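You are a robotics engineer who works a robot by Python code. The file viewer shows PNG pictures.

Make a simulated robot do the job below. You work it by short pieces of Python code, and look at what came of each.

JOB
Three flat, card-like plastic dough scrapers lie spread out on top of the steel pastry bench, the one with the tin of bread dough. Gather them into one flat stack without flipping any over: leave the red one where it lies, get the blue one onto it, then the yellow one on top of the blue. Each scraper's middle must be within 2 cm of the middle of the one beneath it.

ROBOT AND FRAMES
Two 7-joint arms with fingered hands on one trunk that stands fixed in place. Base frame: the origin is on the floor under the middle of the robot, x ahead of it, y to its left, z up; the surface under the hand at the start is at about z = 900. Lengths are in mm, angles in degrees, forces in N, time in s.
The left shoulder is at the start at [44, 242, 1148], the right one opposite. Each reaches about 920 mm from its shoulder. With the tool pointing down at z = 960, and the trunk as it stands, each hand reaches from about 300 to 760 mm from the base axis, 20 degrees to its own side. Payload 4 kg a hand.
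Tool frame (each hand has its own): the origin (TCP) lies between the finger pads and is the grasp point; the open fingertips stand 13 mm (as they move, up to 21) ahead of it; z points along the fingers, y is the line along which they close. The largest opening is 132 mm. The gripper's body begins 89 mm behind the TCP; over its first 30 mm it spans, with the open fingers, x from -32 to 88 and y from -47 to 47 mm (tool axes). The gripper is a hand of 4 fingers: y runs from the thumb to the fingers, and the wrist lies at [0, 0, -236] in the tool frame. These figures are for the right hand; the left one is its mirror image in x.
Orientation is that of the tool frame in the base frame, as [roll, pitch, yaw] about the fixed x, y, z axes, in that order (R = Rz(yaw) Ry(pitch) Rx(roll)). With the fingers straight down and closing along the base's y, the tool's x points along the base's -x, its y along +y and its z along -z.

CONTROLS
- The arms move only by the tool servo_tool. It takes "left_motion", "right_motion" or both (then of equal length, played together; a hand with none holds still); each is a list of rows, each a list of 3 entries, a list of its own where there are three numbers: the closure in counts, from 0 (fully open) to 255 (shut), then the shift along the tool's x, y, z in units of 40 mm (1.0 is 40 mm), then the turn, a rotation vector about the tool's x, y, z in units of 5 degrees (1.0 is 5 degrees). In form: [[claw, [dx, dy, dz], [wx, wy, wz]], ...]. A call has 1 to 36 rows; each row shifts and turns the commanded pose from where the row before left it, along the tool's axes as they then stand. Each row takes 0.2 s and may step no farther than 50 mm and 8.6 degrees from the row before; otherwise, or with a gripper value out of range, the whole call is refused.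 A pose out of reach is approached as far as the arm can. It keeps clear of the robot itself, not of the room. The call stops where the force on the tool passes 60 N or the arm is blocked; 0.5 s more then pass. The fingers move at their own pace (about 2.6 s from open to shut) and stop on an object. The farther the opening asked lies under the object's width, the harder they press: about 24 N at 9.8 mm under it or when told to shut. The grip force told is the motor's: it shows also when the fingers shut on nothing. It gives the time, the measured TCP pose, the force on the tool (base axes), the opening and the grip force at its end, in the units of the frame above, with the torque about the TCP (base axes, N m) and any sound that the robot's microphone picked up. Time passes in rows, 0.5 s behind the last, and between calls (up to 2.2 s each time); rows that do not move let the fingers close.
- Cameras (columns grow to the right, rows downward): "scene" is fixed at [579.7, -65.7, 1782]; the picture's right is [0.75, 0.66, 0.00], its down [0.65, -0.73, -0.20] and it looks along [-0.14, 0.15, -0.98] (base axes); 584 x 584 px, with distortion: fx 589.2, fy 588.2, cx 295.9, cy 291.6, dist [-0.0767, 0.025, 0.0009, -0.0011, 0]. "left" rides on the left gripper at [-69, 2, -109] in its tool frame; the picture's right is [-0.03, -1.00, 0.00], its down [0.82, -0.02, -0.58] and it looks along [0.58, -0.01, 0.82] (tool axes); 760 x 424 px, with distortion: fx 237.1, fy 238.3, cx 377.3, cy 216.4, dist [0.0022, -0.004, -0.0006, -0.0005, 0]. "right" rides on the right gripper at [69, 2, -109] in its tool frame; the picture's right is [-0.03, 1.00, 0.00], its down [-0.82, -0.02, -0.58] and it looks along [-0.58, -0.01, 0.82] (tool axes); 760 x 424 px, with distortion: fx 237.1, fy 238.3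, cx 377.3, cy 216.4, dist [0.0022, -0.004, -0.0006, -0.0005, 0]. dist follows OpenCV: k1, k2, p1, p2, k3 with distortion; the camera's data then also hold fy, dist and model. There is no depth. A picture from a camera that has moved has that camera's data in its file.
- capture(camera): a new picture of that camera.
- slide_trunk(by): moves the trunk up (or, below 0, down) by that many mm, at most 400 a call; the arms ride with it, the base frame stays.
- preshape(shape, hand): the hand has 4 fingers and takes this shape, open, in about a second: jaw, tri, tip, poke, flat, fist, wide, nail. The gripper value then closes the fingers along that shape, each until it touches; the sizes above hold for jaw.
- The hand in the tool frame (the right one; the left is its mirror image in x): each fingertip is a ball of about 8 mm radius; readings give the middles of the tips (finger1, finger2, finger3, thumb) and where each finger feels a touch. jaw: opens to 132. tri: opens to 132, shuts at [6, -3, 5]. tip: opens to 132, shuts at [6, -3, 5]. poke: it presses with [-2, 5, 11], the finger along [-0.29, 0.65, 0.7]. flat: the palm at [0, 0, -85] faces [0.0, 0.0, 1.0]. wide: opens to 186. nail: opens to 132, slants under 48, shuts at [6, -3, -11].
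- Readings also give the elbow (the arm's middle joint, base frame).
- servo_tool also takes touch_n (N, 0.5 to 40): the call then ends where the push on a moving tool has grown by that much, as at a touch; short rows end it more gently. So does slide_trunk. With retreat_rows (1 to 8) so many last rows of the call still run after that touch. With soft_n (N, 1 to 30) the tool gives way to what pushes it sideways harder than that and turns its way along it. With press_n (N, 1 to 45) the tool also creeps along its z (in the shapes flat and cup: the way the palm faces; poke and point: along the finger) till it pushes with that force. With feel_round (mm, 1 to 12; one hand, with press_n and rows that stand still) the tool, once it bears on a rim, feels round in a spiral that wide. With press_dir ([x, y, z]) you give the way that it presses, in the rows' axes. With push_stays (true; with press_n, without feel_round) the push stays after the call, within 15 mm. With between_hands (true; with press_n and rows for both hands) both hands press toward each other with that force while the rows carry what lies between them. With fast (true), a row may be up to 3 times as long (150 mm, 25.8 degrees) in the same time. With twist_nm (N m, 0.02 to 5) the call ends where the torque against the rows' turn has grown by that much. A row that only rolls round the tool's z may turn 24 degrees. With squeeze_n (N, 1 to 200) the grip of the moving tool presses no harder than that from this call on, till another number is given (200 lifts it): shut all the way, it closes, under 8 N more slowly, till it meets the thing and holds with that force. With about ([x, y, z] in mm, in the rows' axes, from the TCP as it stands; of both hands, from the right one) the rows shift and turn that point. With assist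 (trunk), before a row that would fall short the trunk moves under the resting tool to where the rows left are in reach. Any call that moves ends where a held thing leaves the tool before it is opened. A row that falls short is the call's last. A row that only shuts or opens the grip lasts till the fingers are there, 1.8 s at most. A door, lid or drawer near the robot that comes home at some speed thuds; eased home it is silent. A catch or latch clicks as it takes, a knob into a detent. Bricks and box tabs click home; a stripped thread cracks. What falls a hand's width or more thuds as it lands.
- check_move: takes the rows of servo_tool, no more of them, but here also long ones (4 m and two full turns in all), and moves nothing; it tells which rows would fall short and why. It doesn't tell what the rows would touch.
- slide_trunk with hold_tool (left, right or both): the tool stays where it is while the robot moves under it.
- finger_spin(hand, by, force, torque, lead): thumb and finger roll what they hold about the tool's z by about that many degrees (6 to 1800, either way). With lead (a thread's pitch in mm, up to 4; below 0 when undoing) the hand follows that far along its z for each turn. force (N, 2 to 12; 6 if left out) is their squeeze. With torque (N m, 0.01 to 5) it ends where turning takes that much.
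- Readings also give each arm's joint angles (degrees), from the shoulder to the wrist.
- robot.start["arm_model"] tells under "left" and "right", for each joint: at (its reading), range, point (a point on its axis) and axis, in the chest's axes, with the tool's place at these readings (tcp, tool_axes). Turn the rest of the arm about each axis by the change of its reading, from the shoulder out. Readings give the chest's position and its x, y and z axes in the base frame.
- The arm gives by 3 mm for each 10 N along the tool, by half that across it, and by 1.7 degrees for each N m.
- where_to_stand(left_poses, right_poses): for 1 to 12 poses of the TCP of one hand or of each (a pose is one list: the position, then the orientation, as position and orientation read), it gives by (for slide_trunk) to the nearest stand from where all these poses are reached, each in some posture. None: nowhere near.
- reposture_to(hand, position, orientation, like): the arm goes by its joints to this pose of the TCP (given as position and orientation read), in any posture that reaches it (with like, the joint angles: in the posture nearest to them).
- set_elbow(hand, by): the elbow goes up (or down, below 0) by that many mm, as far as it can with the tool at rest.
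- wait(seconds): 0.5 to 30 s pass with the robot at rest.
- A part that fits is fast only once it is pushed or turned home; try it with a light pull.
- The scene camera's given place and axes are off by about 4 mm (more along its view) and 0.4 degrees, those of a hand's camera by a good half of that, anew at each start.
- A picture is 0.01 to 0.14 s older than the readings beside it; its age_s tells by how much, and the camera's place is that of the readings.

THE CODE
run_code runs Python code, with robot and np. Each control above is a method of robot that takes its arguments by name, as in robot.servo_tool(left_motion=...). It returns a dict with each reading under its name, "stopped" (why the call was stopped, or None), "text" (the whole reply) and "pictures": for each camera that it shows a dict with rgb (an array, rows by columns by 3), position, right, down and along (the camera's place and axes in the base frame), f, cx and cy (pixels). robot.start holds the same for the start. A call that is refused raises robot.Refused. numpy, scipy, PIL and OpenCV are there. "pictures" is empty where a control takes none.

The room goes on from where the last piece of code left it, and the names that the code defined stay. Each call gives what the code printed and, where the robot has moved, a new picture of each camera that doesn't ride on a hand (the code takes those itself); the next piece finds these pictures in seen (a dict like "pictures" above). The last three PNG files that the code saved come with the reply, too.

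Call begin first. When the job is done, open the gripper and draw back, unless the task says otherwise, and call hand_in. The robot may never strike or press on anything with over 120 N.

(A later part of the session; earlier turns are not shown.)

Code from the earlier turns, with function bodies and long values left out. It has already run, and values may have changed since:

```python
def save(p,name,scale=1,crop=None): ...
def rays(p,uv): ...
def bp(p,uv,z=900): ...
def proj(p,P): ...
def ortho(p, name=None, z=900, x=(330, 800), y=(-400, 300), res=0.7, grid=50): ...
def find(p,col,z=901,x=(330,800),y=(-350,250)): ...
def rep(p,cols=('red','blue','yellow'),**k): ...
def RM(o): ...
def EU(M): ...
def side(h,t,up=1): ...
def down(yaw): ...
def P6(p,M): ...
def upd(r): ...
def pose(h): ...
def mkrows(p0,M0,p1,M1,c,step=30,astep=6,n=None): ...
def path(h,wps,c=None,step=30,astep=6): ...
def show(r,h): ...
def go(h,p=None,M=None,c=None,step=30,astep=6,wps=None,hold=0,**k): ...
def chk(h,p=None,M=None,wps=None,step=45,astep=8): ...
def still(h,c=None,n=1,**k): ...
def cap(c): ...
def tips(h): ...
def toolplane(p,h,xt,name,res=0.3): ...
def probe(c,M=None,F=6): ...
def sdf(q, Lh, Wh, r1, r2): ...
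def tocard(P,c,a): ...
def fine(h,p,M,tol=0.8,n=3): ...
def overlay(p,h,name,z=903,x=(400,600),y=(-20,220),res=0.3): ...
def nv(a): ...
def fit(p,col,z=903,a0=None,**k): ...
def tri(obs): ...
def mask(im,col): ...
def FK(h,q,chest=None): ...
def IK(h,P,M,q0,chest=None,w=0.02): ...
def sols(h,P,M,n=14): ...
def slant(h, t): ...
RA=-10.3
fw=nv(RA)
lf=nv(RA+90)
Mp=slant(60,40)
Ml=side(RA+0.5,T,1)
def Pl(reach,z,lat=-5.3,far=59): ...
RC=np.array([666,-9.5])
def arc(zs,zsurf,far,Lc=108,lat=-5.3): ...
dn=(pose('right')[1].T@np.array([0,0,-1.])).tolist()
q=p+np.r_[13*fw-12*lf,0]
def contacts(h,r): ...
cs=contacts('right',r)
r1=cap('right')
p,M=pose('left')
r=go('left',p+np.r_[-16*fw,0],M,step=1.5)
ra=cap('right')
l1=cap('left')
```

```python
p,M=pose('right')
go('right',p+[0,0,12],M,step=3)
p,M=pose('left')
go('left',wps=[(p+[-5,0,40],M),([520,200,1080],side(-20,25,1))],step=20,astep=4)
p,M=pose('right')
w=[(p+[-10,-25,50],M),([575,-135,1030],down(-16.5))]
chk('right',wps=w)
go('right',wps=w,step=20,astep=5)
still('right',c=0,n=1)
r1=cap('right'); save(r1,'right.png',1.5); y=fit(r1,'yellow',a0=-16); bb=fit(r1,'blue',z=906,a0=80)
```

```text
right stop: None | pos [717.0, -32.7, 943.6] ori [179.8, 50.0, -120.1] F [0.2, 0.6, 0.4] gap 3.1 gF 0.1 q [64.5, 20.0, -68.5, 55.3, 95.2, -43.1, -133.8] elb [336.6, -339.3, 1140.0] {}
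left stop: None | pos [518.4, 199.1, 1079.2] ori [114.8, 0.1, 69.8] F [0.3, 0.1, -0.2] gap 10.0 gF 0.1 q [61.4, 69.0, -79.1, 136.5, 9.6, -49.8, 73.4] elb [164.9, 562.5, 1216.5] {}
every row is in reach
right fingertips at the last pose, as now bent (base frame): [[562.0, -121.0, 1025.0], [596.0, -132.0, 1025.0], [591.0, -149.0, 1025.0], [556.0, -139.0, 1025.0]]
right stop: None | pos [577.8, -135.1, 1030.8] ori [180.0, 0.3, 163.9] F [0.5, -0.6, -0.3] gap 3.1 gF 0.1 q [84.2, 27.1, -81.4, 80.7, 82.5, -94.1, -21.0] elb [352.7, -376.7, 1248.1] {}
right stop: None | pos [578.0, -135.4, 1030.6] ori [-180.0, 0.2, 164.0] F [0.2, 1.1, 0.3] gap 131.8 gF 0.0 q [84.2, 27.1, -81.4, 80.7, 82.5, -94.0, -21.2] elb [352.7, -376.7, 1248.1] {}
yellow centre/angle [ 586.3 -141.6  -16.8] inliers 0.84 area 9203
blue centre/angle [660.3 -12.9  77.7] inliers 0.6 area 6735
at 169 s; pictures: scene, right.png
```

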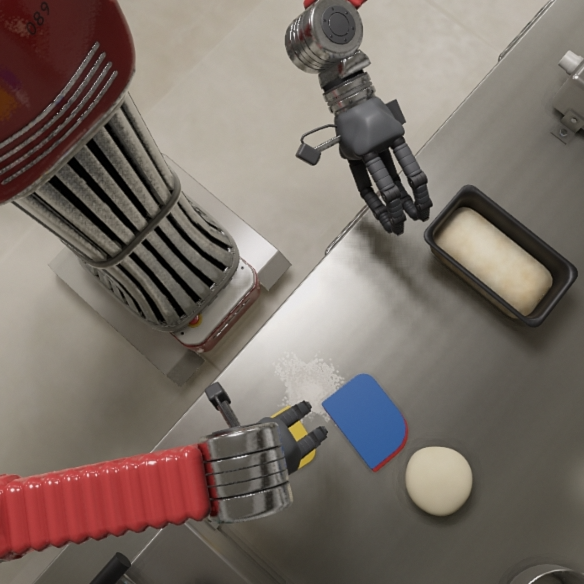

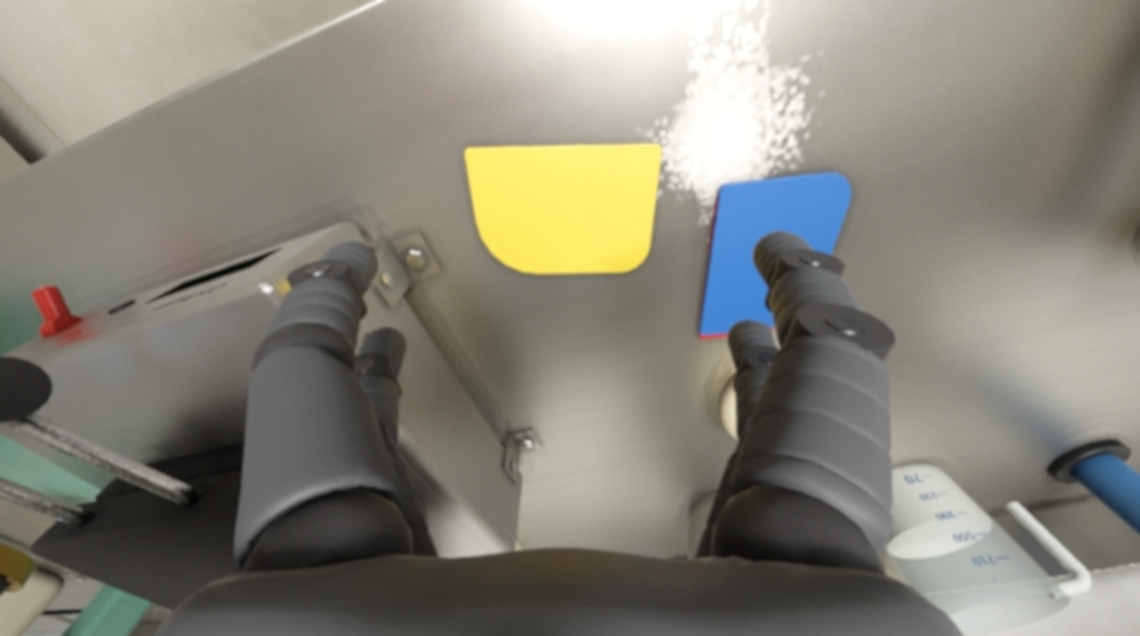

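```python
sc=cap('scene'); fit(sc,'blue',z=906,a0=80)
for yy,hh in((-110,-25),(-120,-30),(-100,-20)):
    Pg2=np.array([422,yy,901.5]); Mg2=side(hh,0,1); bk=np.r_[-nv(hh),0]
    print(yy,hh); chk('left',wps=[(Pg2+bk*35+[0,0,80],Mg2),(Pg2+bk*35,Mg2),(Pg2,Mg2),(Pg2+[0,0,70],Mg2),([630,-8,990],Ml)],step=50,astep=10)
q=np.array([585.5,-139.5])-11*nv(-16.6)
go('right',[q[0],q[1],925],down(-16.6),step=15,hold=1)
r1=cap('right'); y=fit(r1,'yellow',a0=-16); overlay(r1,'right','or.png',x=(480,680),y=(-270,-20))
```

```text
blue centre/angle [ 6.622e+02 -5.000e-01  7.850e+01] inliers 1.0 area 9596
-110 -25
every row is in reach
left fingertips at the last pose, as now bent (base frame): [[639.0, -28.0, 998.0], [645.0, 8.0, 998.0], [632.0, 10.0, 975.0], [625.0, -25.0, 975.0]]
-120 -30
every row is in reach
left fingertips at the last pose, as now bent (base frame): [[639.0, -28.0, 998.0], [645.0, 8.0, 998.0], [632.0, 10.0, 975.0], [625.0, -25.0, 975.0]]
-100 -20
every row is in reach
left fingertips at the last pose, as now bent (base frame): [[639.0, -28.0, 998.0], [645.0, 8.0, 998.0], [632.0, 10.0, 976.0], [625.0, -25.0, 975.0]]
right stop: None | pos [573.1, -136.2, 924.2] ori [-179.9, 0.0, 162.9] F [0.3, 0.0, 0.6] gap 131.8 gF 0.0 q [76.1, 26.0, -85.5, 77.1, 77.0, -84.9, -21.9] elb [348.4, -369.8, 1202.0] {}
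yellow centre/angle [ 586.2 -140.6  -16.9] inliers 1.0 area 9467
at 171 s; pictures: scene, or.png
```

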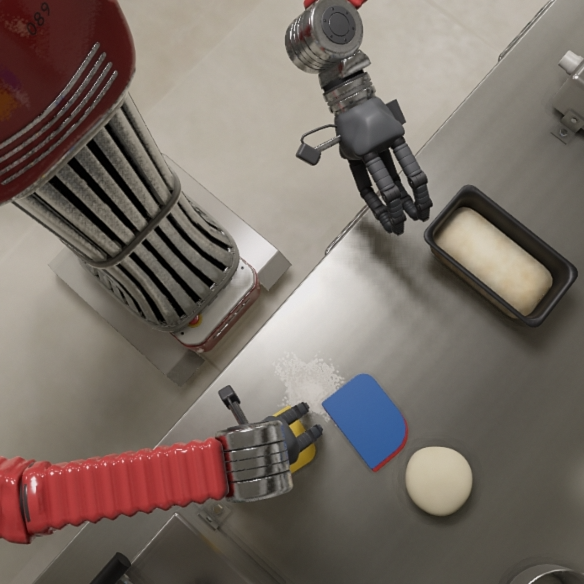

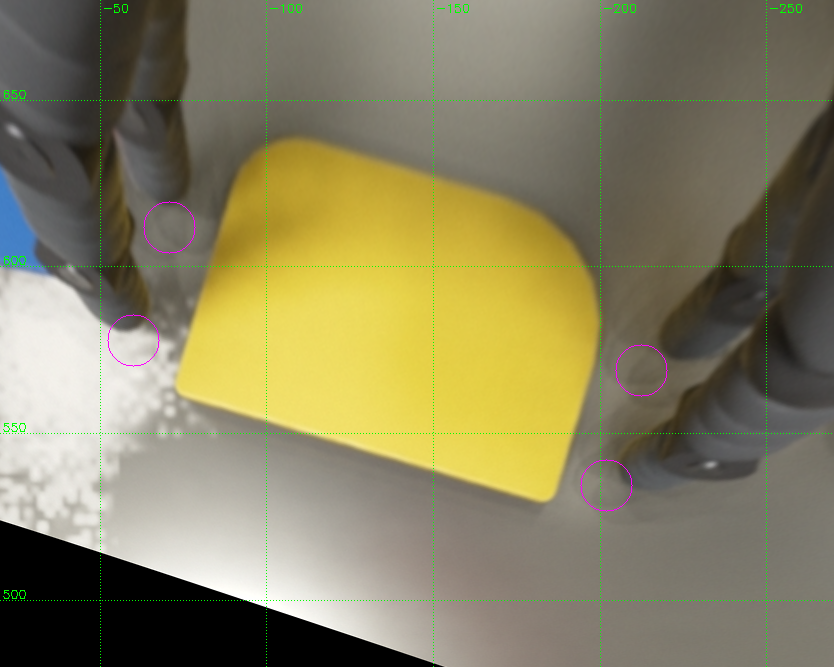

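```python
q=y[:2]-11*nv(y[2])
go('right',[q[0]-1,q[1],918],down(y[2]),step=3,hold=1)
p,M=pose('right')
go('right',[p[0],p[1],905],M,step=2,touch_n=2)
still('right',n=3,press_n=2)
still('right',c=31,n=2,squeeze_n=6)
p,M=pose('right')
wps=[]
for a,c in((-10,[572,-144]),(10,[553,-147])):
    q=np.array(c)-11*nv(a); wps.append(([q[0],q[1],p[2]],down(a)))
r=go('right',wps=wps,step=3,astep=2.5,press_n=3)
r1=cap('right'); y=fit(r1,'yellow',a0=10); overlay(r1,'right','or.png',x=(440,660),y=(-270,-20))
```

```text
right stop: None | pos [573.8, -137.9, 917.1] ori [-179.9, 0.0, 162.9] F [0.2, 0.6, -0.3] gap 131.8 gF 0.0 q [75.5, 26.0, -85.6, 76.7, 76.7, -84.3, -22.2] elb [343.5, -370.2, 1194.5] {}
right stop: stopped in row 6 (right hand): the force on the tool changed by as much as was asked; the commanded pose now lies on the row's line, as far along as the tool got | pos [573.3, -136.9, 912.3] ori [180.0, 0.1, 163.1] F [0.7, 0.0, 1.7] gap 131.2 gF 0.0 q [75.0, 25.8, -85.6, 76.3, 76.3, -83.9, -22.4] elb [345.7, -368.3, 1194.4] {'right_touch': [[18.2, 74.0, 12.8], None, [-17.9, -73.3, 13.5], [17.5, -74.2, 13.3]]}
right stop: None | pos [573.3, -136.8, 912.4] ori [180.0, 0.1, 163.1] F [-0.6, -0.9, 1.8] gap 131.9 gF 0.1 q [75.0, 25.8, -85.6, 76.3, 76.3, -83.9, -22.4] elb [345.7, -368.3, 1194.4] {'right_touch': [None, [-17.8, 74.5, 13.2], [-17.5, -74.4, 13.0], [18.4, -73.8, 13.6]]}
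right stop: None | pos [575.5, -136.0, 912.6] ori [180.0, 0.1, 163.1] F [0.2, 0.1, 5.3] gap 119.1 gF 5.0 q [75.1, 25.7, -85.5, 76.1, 76.3, -83.9, -22.5] elb [345.5, -369.1, 1191.9] {'right_touch': [[17.0, 64.7, 12.4], [-17.7, 67.0, 12.3], [-19.8, -65.9, 12.0], [17.8, -62.1, 11.0]]}
right stop: stopped in row 9 (right hand): the held thing left the tool; the commanded pose is now the measured one | pos [558.0, -144.7, 913.5] ori [179.9, -0.3, 172.3] F [0.7, 0.5, -0.5] gap 114.9 gF 0.1 q [74.7, 28.7, -85.7, 81.3, 76.3, -84.0, -29.5] elb [337.9, -383.0, 1193.2] {}
yellow centre/angle [ 568.3 -146.9   -7. ] inliers 0.96 area 9392
at 178 s; pictures: scene, or.png
```

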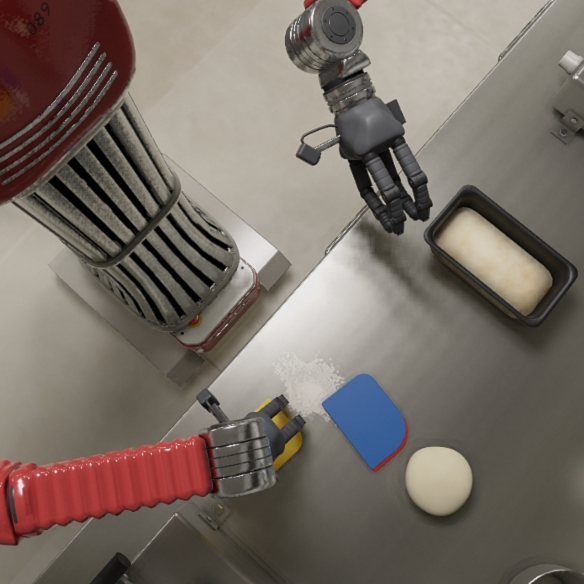

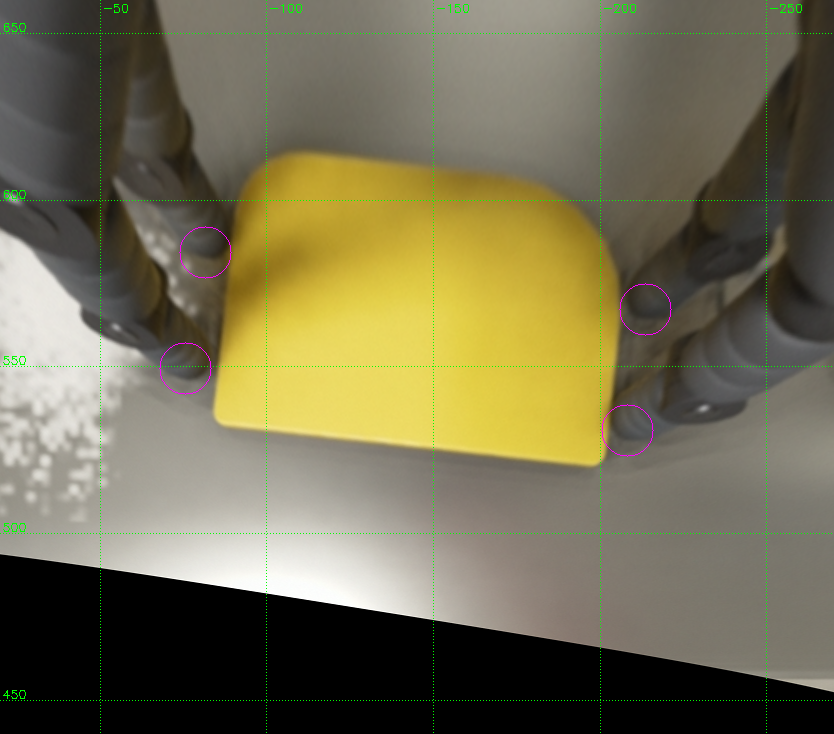

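```python
still('right',c=38,n=5,press_n=3)
p,M=pose('right')
def cage(seq):
    p,M=pose('right'); wps=[]
    for a,c in seq:
        q=np.array(c)-11*nv(a); wps.append(([q[0],q[1],p[2]],down(a)))
    return go('right',wps=wps,step=3,astep=2.5,press_n=3)
r=cage(((10,[553,-147]),(35,[542,-149])))
r1=cap('right'); y=fit(r1,'yellow',a0=30); overlay(r1,'right','or.png',x=(440,660),y=(-270,-20))
```

```text
right stop: None | pos [558.6, -143.9, 915.4] ori [179.8, -0.1, 172.3] F [-0.6, -0.8, 4.6] gap 108.6 gF 1.9 q [74.8, 28.5, -85.6, 81.2, 76.3, -84.1, -29.5] elb [337.5, -382.7, 1195.2] {'right_touch': [[17.4, 59.0, 12.9], [-18.9, 59.2, 12.4], [-18.7, -59.7, 12.0], [17.8, -61.2, 12.2]]}
right stop: None | pos [532.1, -156.1, 915.0] ori [179.8, 0.0, -144.9] F [0.5, 1.0, 2.3] gap 108.4 gF 0.5 q [75.2, 32.9, -87.6, 88.7, 76.6, -83.2, -68.6] elb [325.7, -406.6, 1201.2] {'right_touch': [[17.5, 61.6, 12.6], [-18.3, 61.1, 11.9], [-17.7, -57.1, 11.3], [17.8, -58.2, 10.5]]}
yellow centre/angle [ 540.9 -148.7   33.2] inliers 0.88 area 9395
at 183 s; pictures: scene, or.png
```

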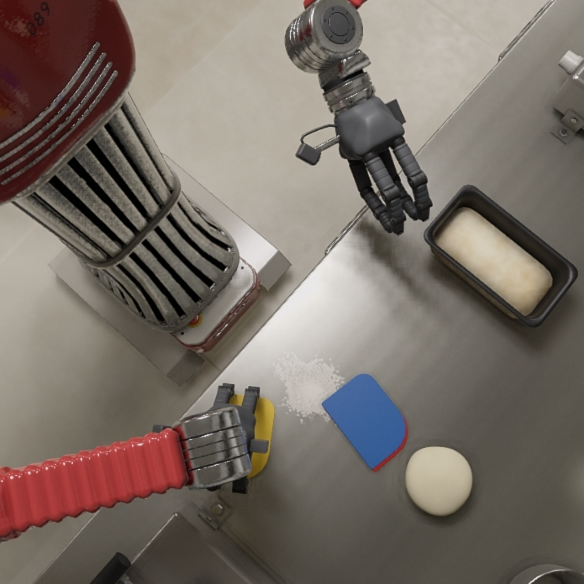

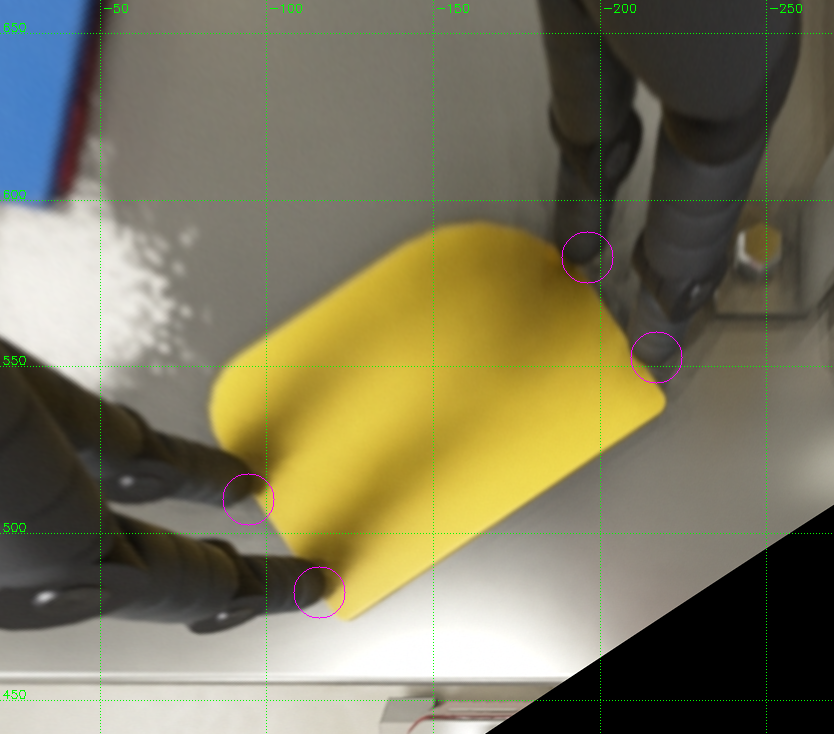

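```python
r=cage(((52,[538,-147]),(70,[535,-143])))
p,M=pose('right')
go('right',p+[0,0,8],M,step=3)
still('right',c=0,n=2)
p,M=pose('right'); go('right',[p[0],p[1],930],M,step=4,hold=1)
r1=cap('right'); y=fit(r1,'yellow',a0=68); overlay(r1,'right','or.png',x=(420,640),y=(-270,-20))
```

```text
right stop: stopped in row 14 (right hand): the held thing left the tool; the commanded pose is now the measured one | pos [532.1, -154.8, 913.8] ori [179.7, 0.0, -116.7] F [-0.7, -0.4, 2.8] gap 111.8 gF 0.0 q [75.9, 32.7, -88.6, 88.6, 77.3, -82.7, -96.7] elb [328.2, -408.2, 1200.8] {'right_touch': [[17.7, 63.5, 11.2], [-17.6, 61.2, 11.6], None, None]}
right stop: None | pos [531.9, -153.5, 921.4] ori [179.8, 0.1, -116.7] F [0.2, -1.1, -0.2] gap 111.8 gF 0.1 q [76.4, 32.7, -88.3, 89.1, 77.5, -83.3, -96.2] elb [331.5, -409.1, 1203.4] {}
right stop: None | pos [531.9, -153.8, 921.3] ori [179.8, 0.1, -116.7] F [0.7, 0.1, -0.6] gap 130.9 gF 0.0 q [76.4, 32.7, -88.3, 89.1, 77.5, -83.3, -96.2] elb [331.5, -409.1, 1203.4] {}
right stop: None | pos [532.9, -153.3, 929.8] ori [179.8, 0.1, -116.7] F [0.0, -0.8, 0.0] gap 130.9 gF 0.1 q [77.0, 33.0, -87.9, 89.7, 78.0, -84.1, -96.1] elb [330.2, -407.4, 1207.0] {}
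yellow centre/angle [ 535.7 -150.    59.7] inliers 0.64 area 8753
at 190 s; pictures: scene, or.png
```

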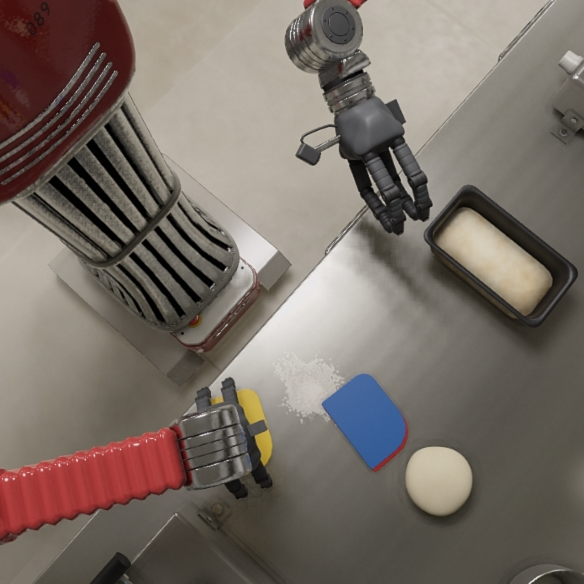

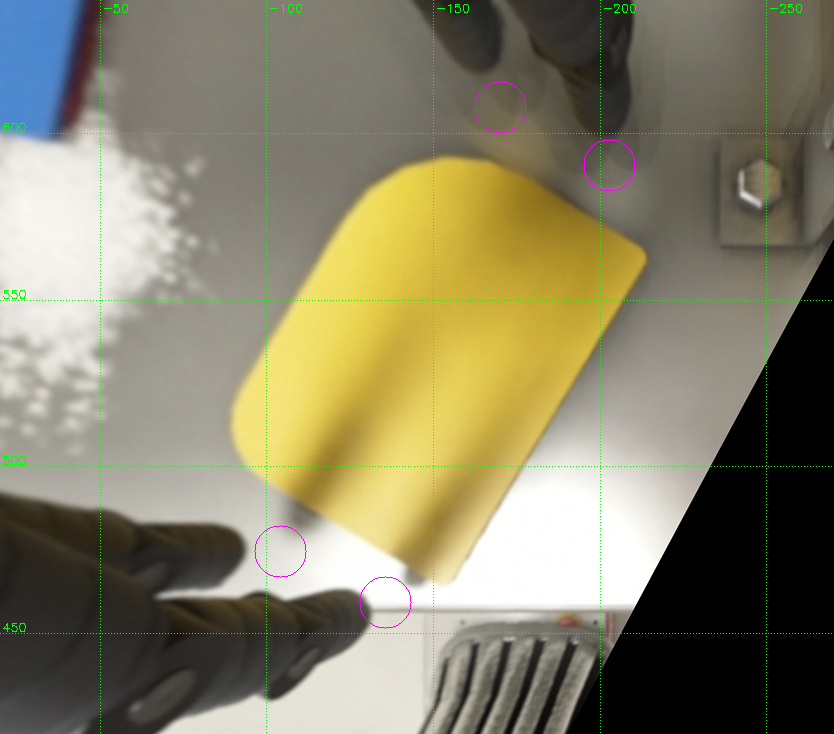

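```python
q=y[:2]-11*nv(y[2])
go('right',[q[0],q[1],918],down(60.5),step=3,hold=1)
p,M=pose('right')
go('right',[p[0],p[1],905],M,step=2,touch_n=2)
still('right',n=3,press_n=2)
still('right',c=29,n=3,press_n=3)
r=cage(((68,[520,-144]),(68,[486,-130])))
r1=cap('right'); y=fit(r1,'yellow',a0=68); overlay(r1,'right','or.png',x=(390,610),y=(-270,-20))
```

```text
right stop: None | pos [528.5, -159.5, 917.8] ori [179.8, -0.1, -119.4] F [0.5, -0.6, -0.7] gap 130.9 gF 0.1 q [75.9, 33.7, -88.1, 89.8, 77.3, -83.4, -94.1] elb [330.3, -415.0, 1201.5] {}
right stop: stopped in row 6 (right hand): the force on the tool changed by as much as was asked; the commanded pose now lies on the row's line, as far along as the tool got | pos [528.2, -159.2, 911.7] ori [179.9, 0.0, -119.4] F [0.3, 1.1, 2.5] gap 131.0 gF 0.1 q [75.3, 33.7, -88.3, 89.6, 76.6, -82.7, -94.1] elb [326.6, -412.9, 1199.1] {'right_touch': [None, [-18.8, 74.4, 12.1], [-17.5, -74.7, 12.5], [17.8, -73.5, 12.0]]}
right stop: None | pos [528.5, -159.0, 911.7] ori [179.9, -0.1, -119.4] F [-0.6, -0.4, 2.7] gap 131.0 gF 0.0 q [75.3, 33.6, -88.3, 89.6, 76.6, -82.8, -94.1] elb [325.3, -412.4, 1199.5] {'right_touch': [None, [-18.3, 74.0, 11.4], [-17.4, -74.1, 12.2], [17.4, -73.9, 12.1]]}
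right stop: None | pos [529.5, -157.7, 913.7] ori [179.7, 0.2, -119.3] F [-0.7, -0.2, 6.5] gap 116.6 gF 5.2 q [75.3, 33.6, -88.1, 89.5, 76.8, -82.8, -94.2] elb [325.4, -412.6, 1195.4] {'right_touch': [[18.1, 60.4, 11.2], [-18.4, 63.3, 11.4], [-17.2, -62.8, 12.8], [18.0, -60.3, 11.6]]}
right stop: None | pos [483.1, -142.4, 915.0] ori [-179.2, 0.0, -112.2] F [0.9, -0.4, 2.6] gap 116.5 gF 0.6 q [74.4, 35.8, -89.2, 100.8, 73.9, -83.6, -92.0] elb [318.0, -426.5, 1194.7] {'right_touch': [None, None, [-18.3, -66.8, 12.2], [17.8, -67.7, 12.5]]}
yellow centre/angle [ 501.1 -134.1   63.4] inliers 0.74 area 9040
at 198 s; pictures: scene, or.png
```

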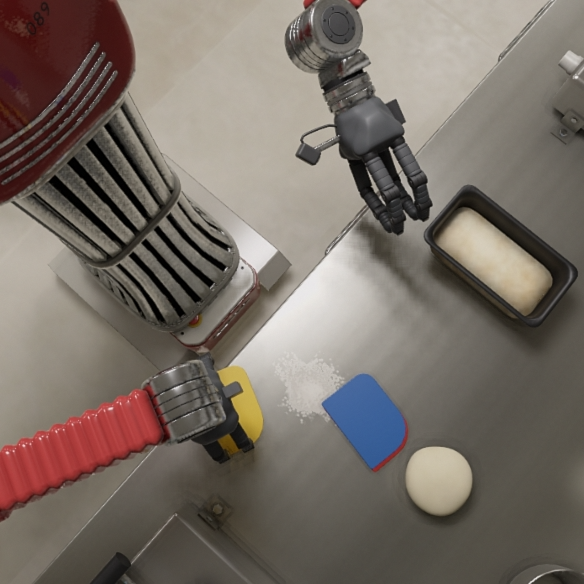

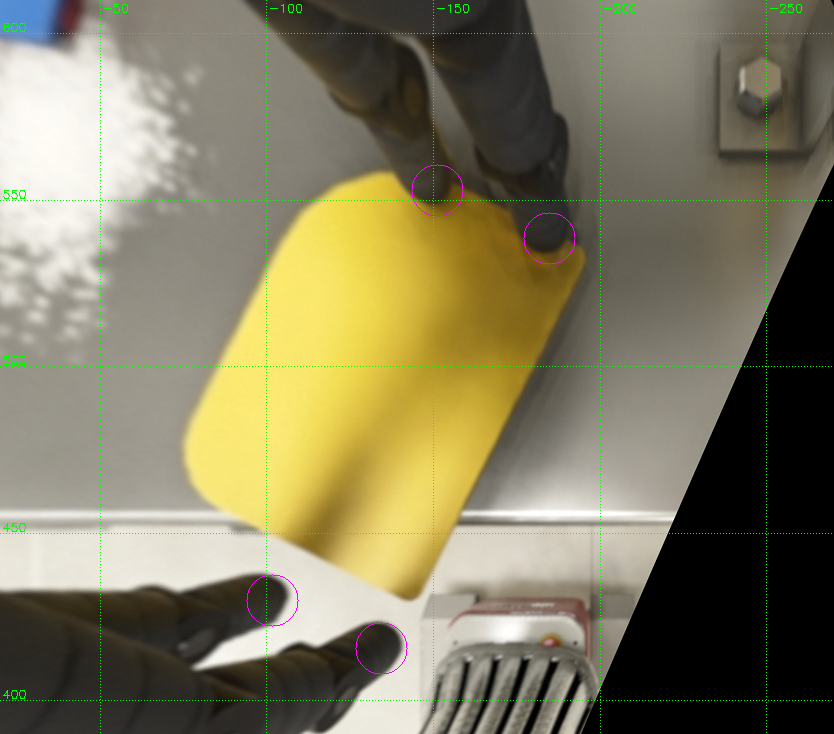

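```python
p,M=pose('right')
go('right',p+[0,0,8],M,step=3)
still('right',c=0,n=2)
a=66; q=y[:2]-11*nv(y[2])+3*nv(y[2]+90)
go('right',[q[0],q[1],920],down(a),step=4,hold=1)
p,M=pose('right')
go('right',[p[0],p[1],905],down(a),step=2,touch_n=2)
still('right',n=3,press_n=4)
p,M=pose('right')
r=go('right',p+np.r_[nv(a+90)*22,0],M,step=2,press_n=4)
r1=cap('right'); y=fit(r1,'yellow',a0=68); overlay(r1,'right','or.png',x=(390,610),y=(-270,-20))
```

```text
right stop: stopped in row 3 (right hand): the held thing left the tool; the commanded pose is now the measured one | pos [481.4, -141.5, 917.5] ori [-179.7, 0.0, -112.2] F [0.5, 0.2, 0.4] gap 116.6 gF 0.1 q [74.6, 35.9, -88.8, 101.0, 74.6, -84.0, -92.0] elb [317.7, -425.5, 1198.0] {}
right stop: None | pos [481.3, -141.5, 917.5] ori [-179.7, 0.0, -112.2] F [0.0, 0.2, 0.4] gap 131.1 gF 0.3 q [74.6, 35.9, -88.8, 101.0, 74.6, -84.1, -92.0] elb [317.7, -425.5, 1198.0] {}
right stop: None | pos [493.8, -142.3, 919.3] ori [-180.0, -0.1, -114.0] F [0.3, -0.8, -0.3] gap 131.1 gF 0.1 q [75.0, 34.9, -88.2, 98.2, 75.4, -84.4, -92.2] elb [321.7, -420.6, 1197.8] {}
right stop: stopped in row 6 (right hand): the force on the tool changed by as much as was asked; the commanded pose now lies on the row's line, as far along as the tool got | pos [492.9, -144.1, 911.2] ori [-179.7, -0.1, -113.9] F [-1.1, 0.8, 1.5] gap 131.1 gF 0.1 q [74.2, 34.9, -88.6, 97.9, 74.4, -83.6, -92.4] elb [321.5, -419.1, 1192.3] {'right_touch': [None, None, [-17.8, -74.7, 12.3], [18.1, -74.4, 12.0]]}
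right stop: None | pos [493.2, -144.1, 910.8] ori [-179.6, -0.1, -114.0] F [-0.9, -0.2, 3.3] gap 131.2 gF 0.1 q [74.1, 34.8, -88.6, 97.8, 74.2, -83.5, -92.3] elb [322.5, -419.0, 1195.4] {'right_touch': [None, None, [-18.2, -74.4, 11.9], [18.5, -73.8, 11.5]]}
right stop: None | pos [474.3, -134.9, 910.9] ori [-179.0, 0.0, -114.0] F [2.6, -1.4, 4.8] gap 131.6 gF 0.1 q [73.6, 35.2, -88.9, 101.9, 72.9, -84.0, -88.6] elb [316.2, -418.8, 1190.3] {'right_touch': [None, None, [-18.4, -74.1, 12.3], [18.2, -74.3, 12.1]]}
yellow centre/angle [ 489.9 -128.2   61. ] inliers 0.8 area 9195
at 207 s; pictures: scene, or.png
```

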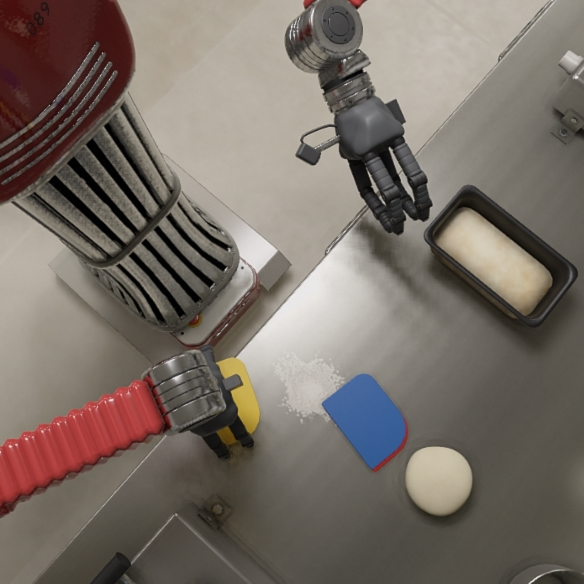

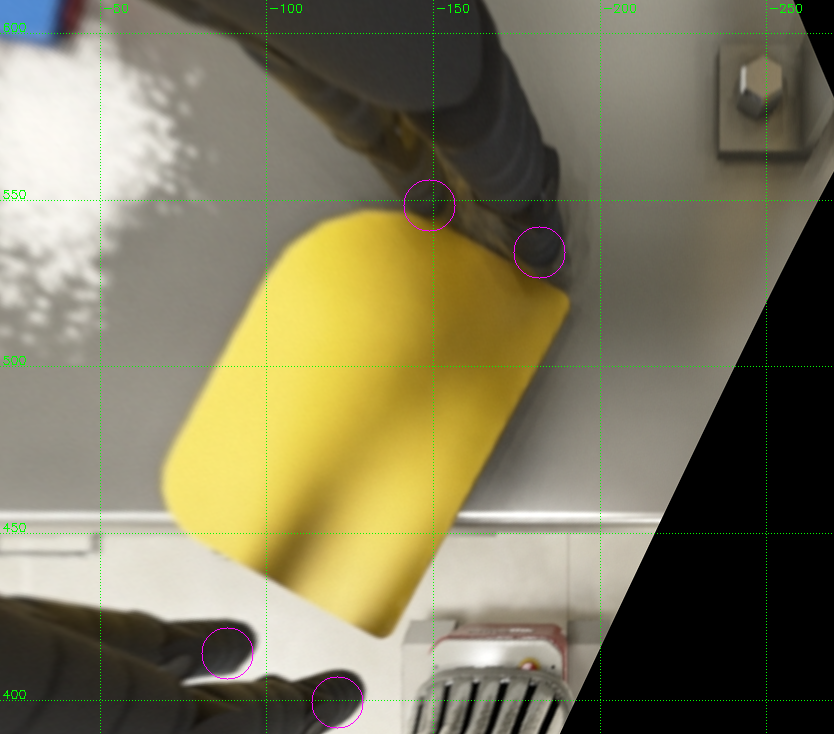

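```python
p,M=pose('right')
go('right',p+np.r_[-3*nv(a+90),5],M,step=3)
a=68; far=y[:2]-69*nv(y[2]+90)-4*nv(y[2]); q=far+74*nv(a+90)
go('right',[q[0],q[1],916],down(a),step=3,hold=1)
p,M=pose('right')
go('right',[p[0],p[1],905],down(a),step=2,touch_n=2)
still('right',n=3,press_n=3)
p,M=pose('right')
r=go('right',p+np.r_[nv(a+92)*15,0],M,step=2,press_n=3)
r1=cap('right'); y=fit(r1,'yellow',a0=68); overlay(r1,'right','or.png',x=(390,610),y=(-270,-20))
```

```text
right stop: None | pos [476.4, -136.3, 913.8] ori [-179.6, 0.2, -113.9] F [0.2, -0.2, 0.2] gap 131.3 gF 0.0 q [73.8, 35.3, -88.5, 101.6, 73.7, -84.2, -89.1] elb [318.8, -421.3, 1192.3] {}
right stop: None | pos [478.7, -137.4, 916.6] ori [179.6, -0.1, -112.0] F [-0.2, 1.3, -0.1] gap 130.8 gF 0.1 q [74.1, 35.1, -88.3, 100.3, 75.0, -84.5, -92.2] elb [318.6, -422.9, 1194.3] {}
right stop: stopped in row 4 (right hand): the force on the tool changed by as much as was asked; the commanded pose now lies on the row's line, as far along as the tool got | pos [479.0, -137.4, 912.0] ori [-179.9, -0.1, -112.1] F [0.9, 0.6, 0.5] gap 130.8 gF 0.1 q [73.8, 35.0, -88.6, 100.4, 74.0, -84.2, -91.9] elb [319.8, -416.2, 1194.6] {'right_touch': [None, None, [-17.7, -73.9, 11.8], [18.4, -73.6, 11.7]]}
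right stop: None | pos [479.0, -137.6, 911.9] ori [-179.8, 0.0, -112.0] F [0.2, 1.8, 3.5] gap 131.5 gF 0.1 q [73.7, 35.1, -88.6, 100.5, 73.9, -84.1, -91.9] elb [319.8, -416.2, 1194.6] {'right_touch': [None, None, [-18.5, -73.1, 12.1], [18.8, -74.1, 12.3]]}
right stop: None | pos [465.7, -131.7, 911.6] ori [-179.7, -0.1, -112.1] F [0.7, -1.6, 4.7] gap 131.5 gF 0.0 q [73.3, 35.4, -88.8, 103.3, 73.1, -84.5, -89.3] elb [318.4, -422.3, 1189.9] {'right_touch': [None, None, [-17.7, -73.5, 11.4], [18.0, -73.8, 10.9]]}
yellow centre/angle [ 479.7 -123.9   61.2] inliers 0.64 area 8981
at 213 s; pictures: scene, or.png
```

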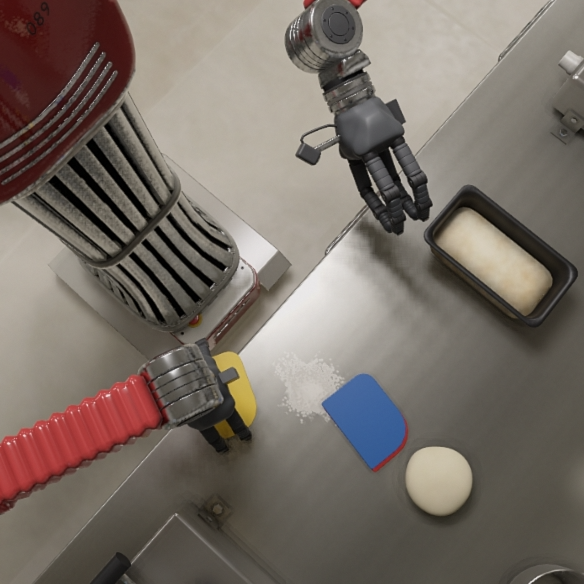

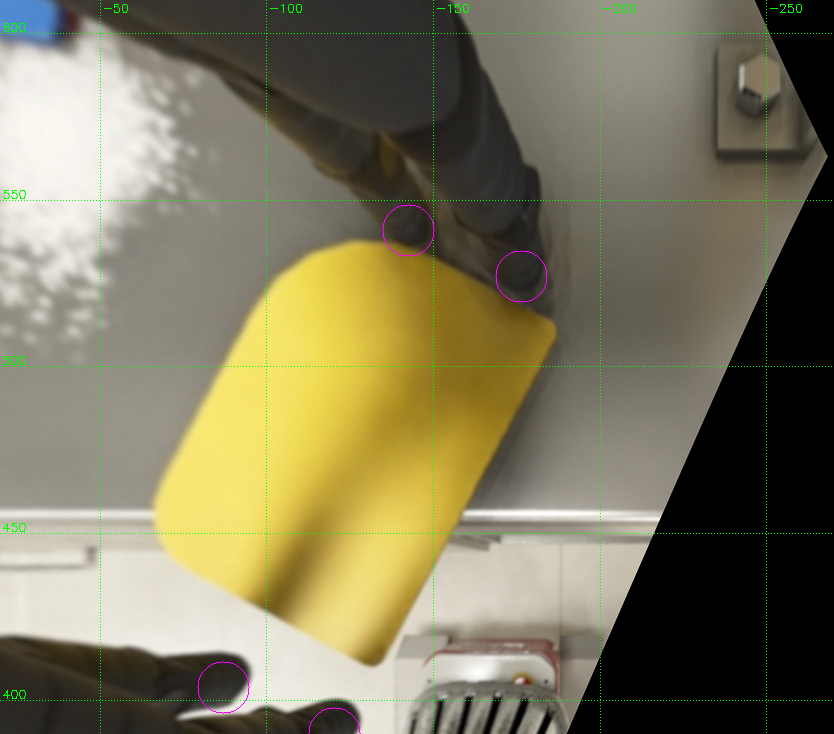

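```python
p,M=pose('right')
r=go('right',p+np.r_[nv(135)*9,0],M,step=1.5,press_n=3)
p,M=pose('right')
go('right',p+[1.5,-1,10],M,step=3)
go('right',p+[0,0,50],M,step=12,hold=1)
r1=cap('right'); y=fit(r1,'yellow',a0=68); overlay(r1,'right','or.png',x=(390,610),y=(-270,-20))
```

```text
right stop: None | pos [459.7, -126.6, 913.1] ori [-179.7, -0.2, -112.2] F [0.4, -0.3, 2.7] gap 131.6 gF 0.2 q [73.2, 34.9, -88.8, 104.2, 72.9, -84.9, -87.8] elb [319.5, -419.0, 1187.5] {'right_touch': [None, None, [-18.3, -73.0, 12.3], [18.4, -73.8, 12.2]]}
right stop: None | pos [459.1, -127.6, 921.1] ori [179.9, 0.0, -112.3] F [-0.1, 0.2, -0.2] gap 131.2 gF 0.0 q [73.8, 35.3, -88.2, 104.6, 74.0, -85.5, -88.0] elb [319.4, -421.8, 1189.3] {}
right stop: None | pos [460.4, -125.5, 964.4] ori [-179.6, -0.2, -111.8] F [0.3, -0.1, -0.1] gap 131.2 gF 0.1 q [77.2, 35.6, -85.7, 107.0, 77.4, -89.6, -87.2] elb [322.9, -422.9, 1210.6] {}
yellow centre/angle [ 472.4 -119.1   63. ] inliers 0.5 area 8005
at 217 s; pictures: scene, or.png
```

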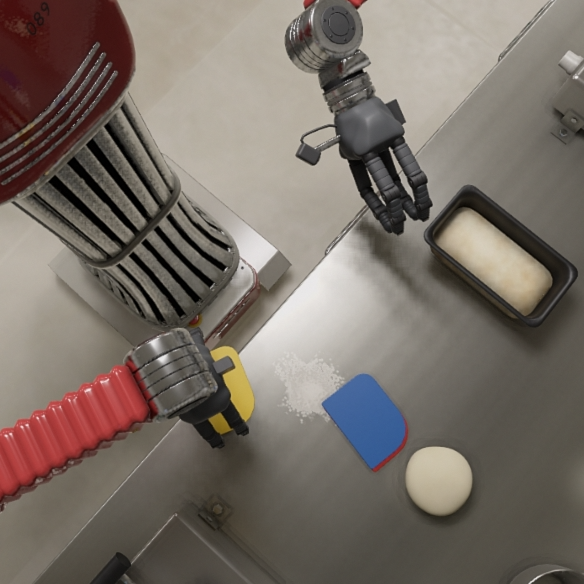

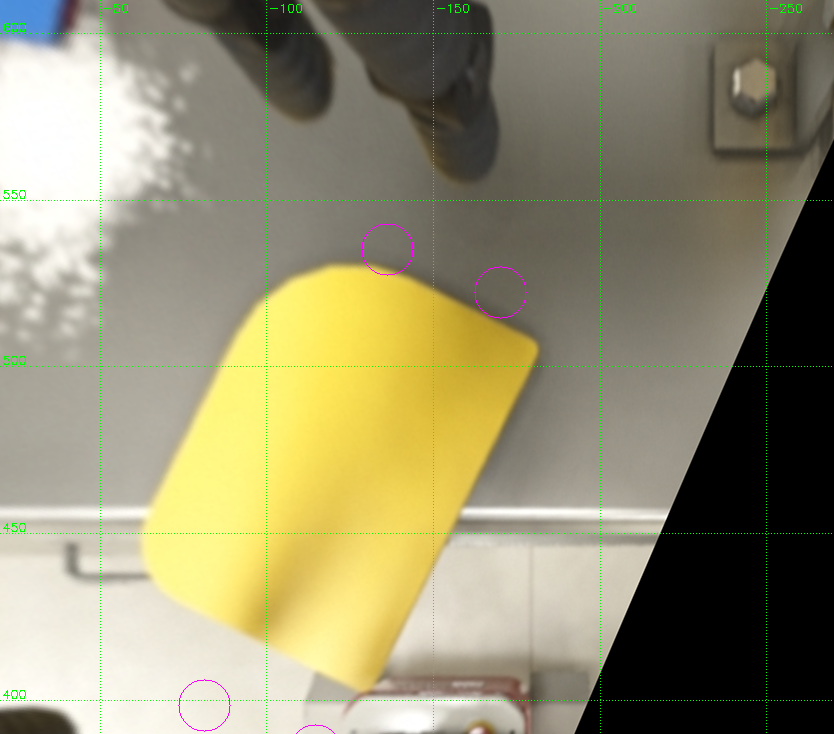

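```python
go('right',wps=[([480,-140,1060],down(55)),([640,-170,1100],slant(55,60))],step=20,astep=5)
still('right',c=249,n=1)
sc=cap('scene'); ys=fit(sc,'yellow',a0=63)
b=np.array([472,-118.5,63.0])
hb=b[2]-90; Mg=side(hb,0,1); back=np.r_[nv(b[2]+90),0]
s=(b[0]+12*nv(b[2])[0]-437.5)/-back[0]; print('s',s)
Pg=np.r_[b[:2]+(s+5)*back[:2]-6*nv(b[2]),901.5]; print(Pg)
still('left',c=195,n=1)
w=[(Pg+back*40+[0,0,85],Mg),(Pg+back*40,Mg),(Pg,Mg)]
chk('left',wps=w)
```

```text
right stop: None | pos [640.8, -170.8, 1099.5] ori [179.9, 30.0, -125.1] F [-0.3, 0.2, 0.1] gap 131.2 gF 0.1 q [79.3, 40.7, -67.6, 84.1, 86.7, -74.1, -104.8] elb [309.5, -450.8, 1239.7] {}
right stop: None | pos [640.7, -170.8, 1099.3] ori [-180.0, 30.0, -125.2] F [0.2, -0.5, 0.0] gap 2.7 gF 0.2 q [79.3, 40.8, -67.6, 84.2, 86.6, -74.0, -104.6] elb [308.2, -451.4, 1237.2] {}
yellow centre/angle [ 473.2 -114.2   65. ] inliers 0.89 area 9400
s 44.834560592318596
[ 424.87313838 -101.22162208  901.5       ]
left stop: None | pos [519.1, 199.7, 1080.4] ori [114.8, 0.1, 69.9] F [0.0, -1.0, -0.1] gap 30.0 gF 0.1 q [63.2, 69.1, -80.8, 136.7, 9.6, -49.8, 74.1] elb [165.1, 564.5, 1216.8] {}
every row is in reach
left fingertips at the last pose, as now bent (base frame): [[421.0, -120.0, 923.0], [438.0, -88.0, 924.0], [438.0, -88.0, 876.0], [421.0, -120.0, 877.0]]
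at 226 s; pictures: scene
```

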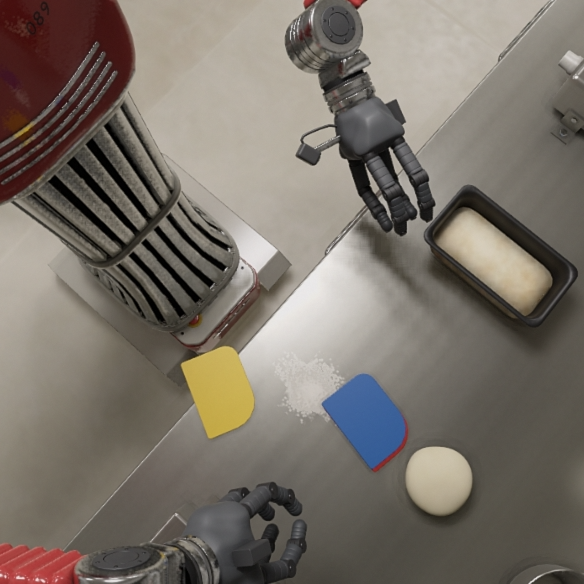

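```python
b=np.array([472,-119,64.3])
hb=b[2]-90; Mg=side(hb,0,1); back=np.r_[nv(b[2]+90),0]
s=(b[0]+12*nv(b[2])[0]-437.5)/-back[0]
Pg=np.r_[b[:2]+(s+5)*back[:2]-6*nv(b[2]),901.5]; print(s,Pg)
go('left',Pg+back*42+[0,0,85],Mg,step=20,astep=4)
go('left',Pg+back*42,Mg,step=12,hold=1)
l1=cap('left'); save(l1,'left.png',3,(250,60,510,290)); print(tips('left'))
sc=cap('scene'); ortho(sc,'os.png',z=903,x=(330,600),y=(-230,50),res=0.4); fit(sc,'yellow',a0=65)
```

```text
44.06272502299037 [ 425.18875137 -103.12996571  901.5       ]
left stop: None | pos [387.4, -86.7, 987.1] ori [90.0, 0.0, 64.6] F [0.2, -0.1, -0.4] gap 30.3 gF 0.0 q [33.5, 21.2, -95.6, 118.4, -59.0, -72.6, 86.3] elb [203.4, 340.9, 993.3] {}
left stop: None | pos [386.0, -83.7, 899.1] ori [89.9, 0.0, 64.0] F [0.3, -0.6, -0.6] gap 30.3 gF 0.0 q [30.3, 20.4, -99.3, 104.3, -68.0, -69.4, 100.2] elb [186.9, 339.7, 985.1] {}
[[ 382.4 -102.6  921.9]
 [ 398.9  -70.3  923.7]
 [ 399.2  -70.6  875.8]
 [ 382.5 -101.7  876.6]]
yellow centre/angle [ 473.1 -114.2   64.8] inliers 0.89 area 9408
at 232 s; pictures: scene, left.png, os.png
```

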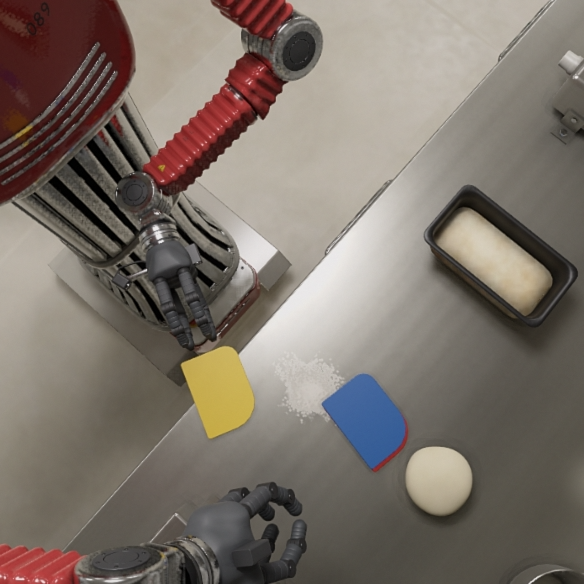

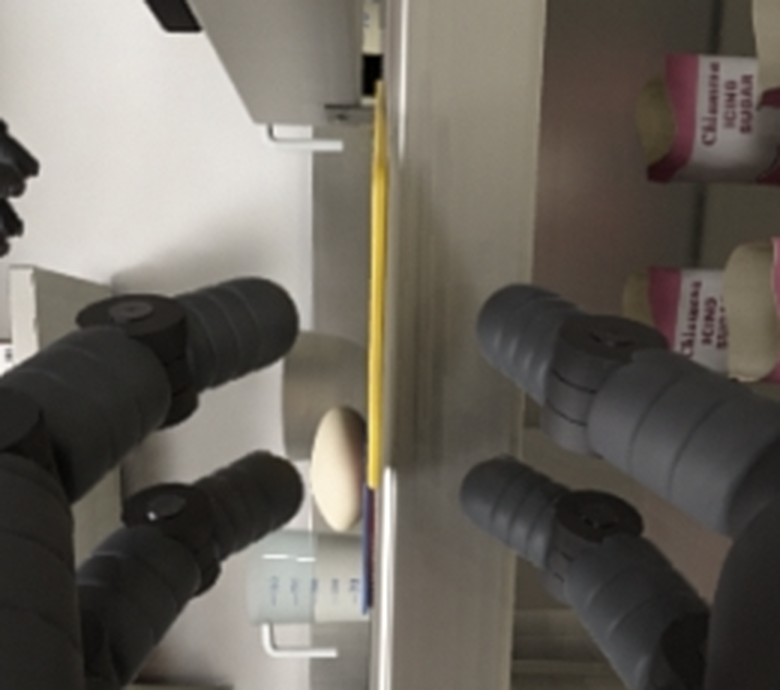

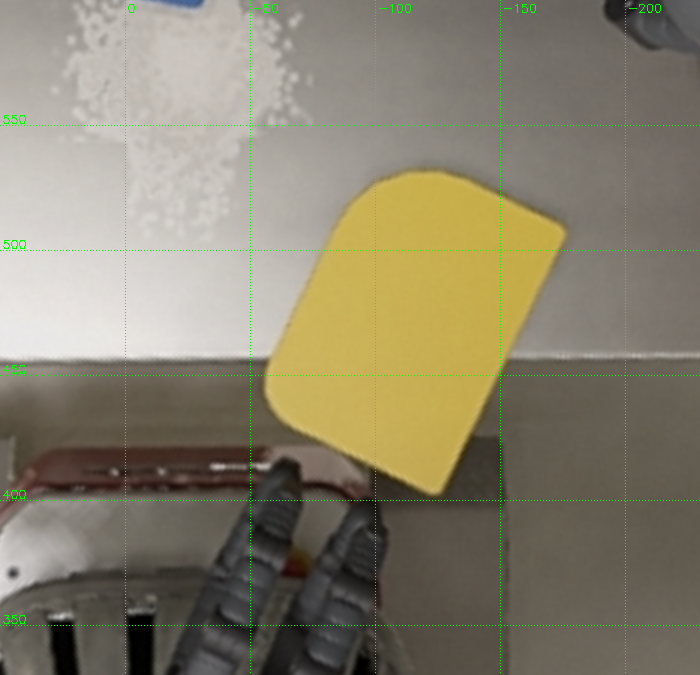

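```python
r=go('left',Pg+back*1.5+[0,0,-1],Mg,step=4,touch_n=3)
r=upd(robot.wait(seconds=0.5)); show(r,'left'); print(tips('left'))
p,M=pose('left')
if r.get('left_touch') and any(t is not None for t in r['left_touch']):
    go('left',p+back*3,M,step=2,hold=1)
p,M=pose('left')
if abs(p[2]-901.5)>1.5: go('left',[p[0],p[1],901.5],M,step=2,hold=1)
r=still('left',c=255,n=3,squeeze_n=14); print(tips('left'))
l1=cap('left'); save(l1,'left.png',3,(250,60,510,290))
```

```text
left stop: None | pos [426.8, -101.2, 901.9] ori [90.0, 0.1, 64.6] F [0.0, -0.4, 0.4] gap 30.4 gF 0.1 q [33.3, 17.2, -97.0, 99.2, -64.4, -66.8, 101.4] elb [207.3, 317.9, 987.9] {}
left stop: None | pos [426.6, -101.1, 901.7] ori [90.0, 0.1, 64.6] F [0.0, 0.7, -0.8] gap 30.4 gF 0.1 q [33.3, 17.3, -97.0, 99.3, -64.4, -66.7, 101.3] elb [207.3, 317.9, 987.9] {}
[[ 423.2 -120.1  924.5]
 [ 439.4  -87.6  926.3]
 [ 438.7  -87.4  877.5]
 [ 423.2 -119.1  879.2]]
left stop: None | pos [426.6, -101.1, 901.7] ori [90.0, 0.1, 64.6] F [-0.6, 0.1, -0.3] gap 0.2 gF 9.9 q [33.3, 17.3, -97.0, 99.3, -64.4, -66.7, 101.4] elb [207.3, 317.9, 987.9] {'left_touch': [[-18.0, 0.7, 4.7], [18.3, 1.9, 5.1], [17.7, -0.9, 5.2], [-17.9, -2.5, 4.2]]}
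[[ 422.8 -119.6  908.8]
 [ 438.8  -86.9  908.8]
 [ 438.2  -86.8  894.3]
 [ 422.9 -118.6  895. ]]
at 237 s; pictures: scene, left.png
```

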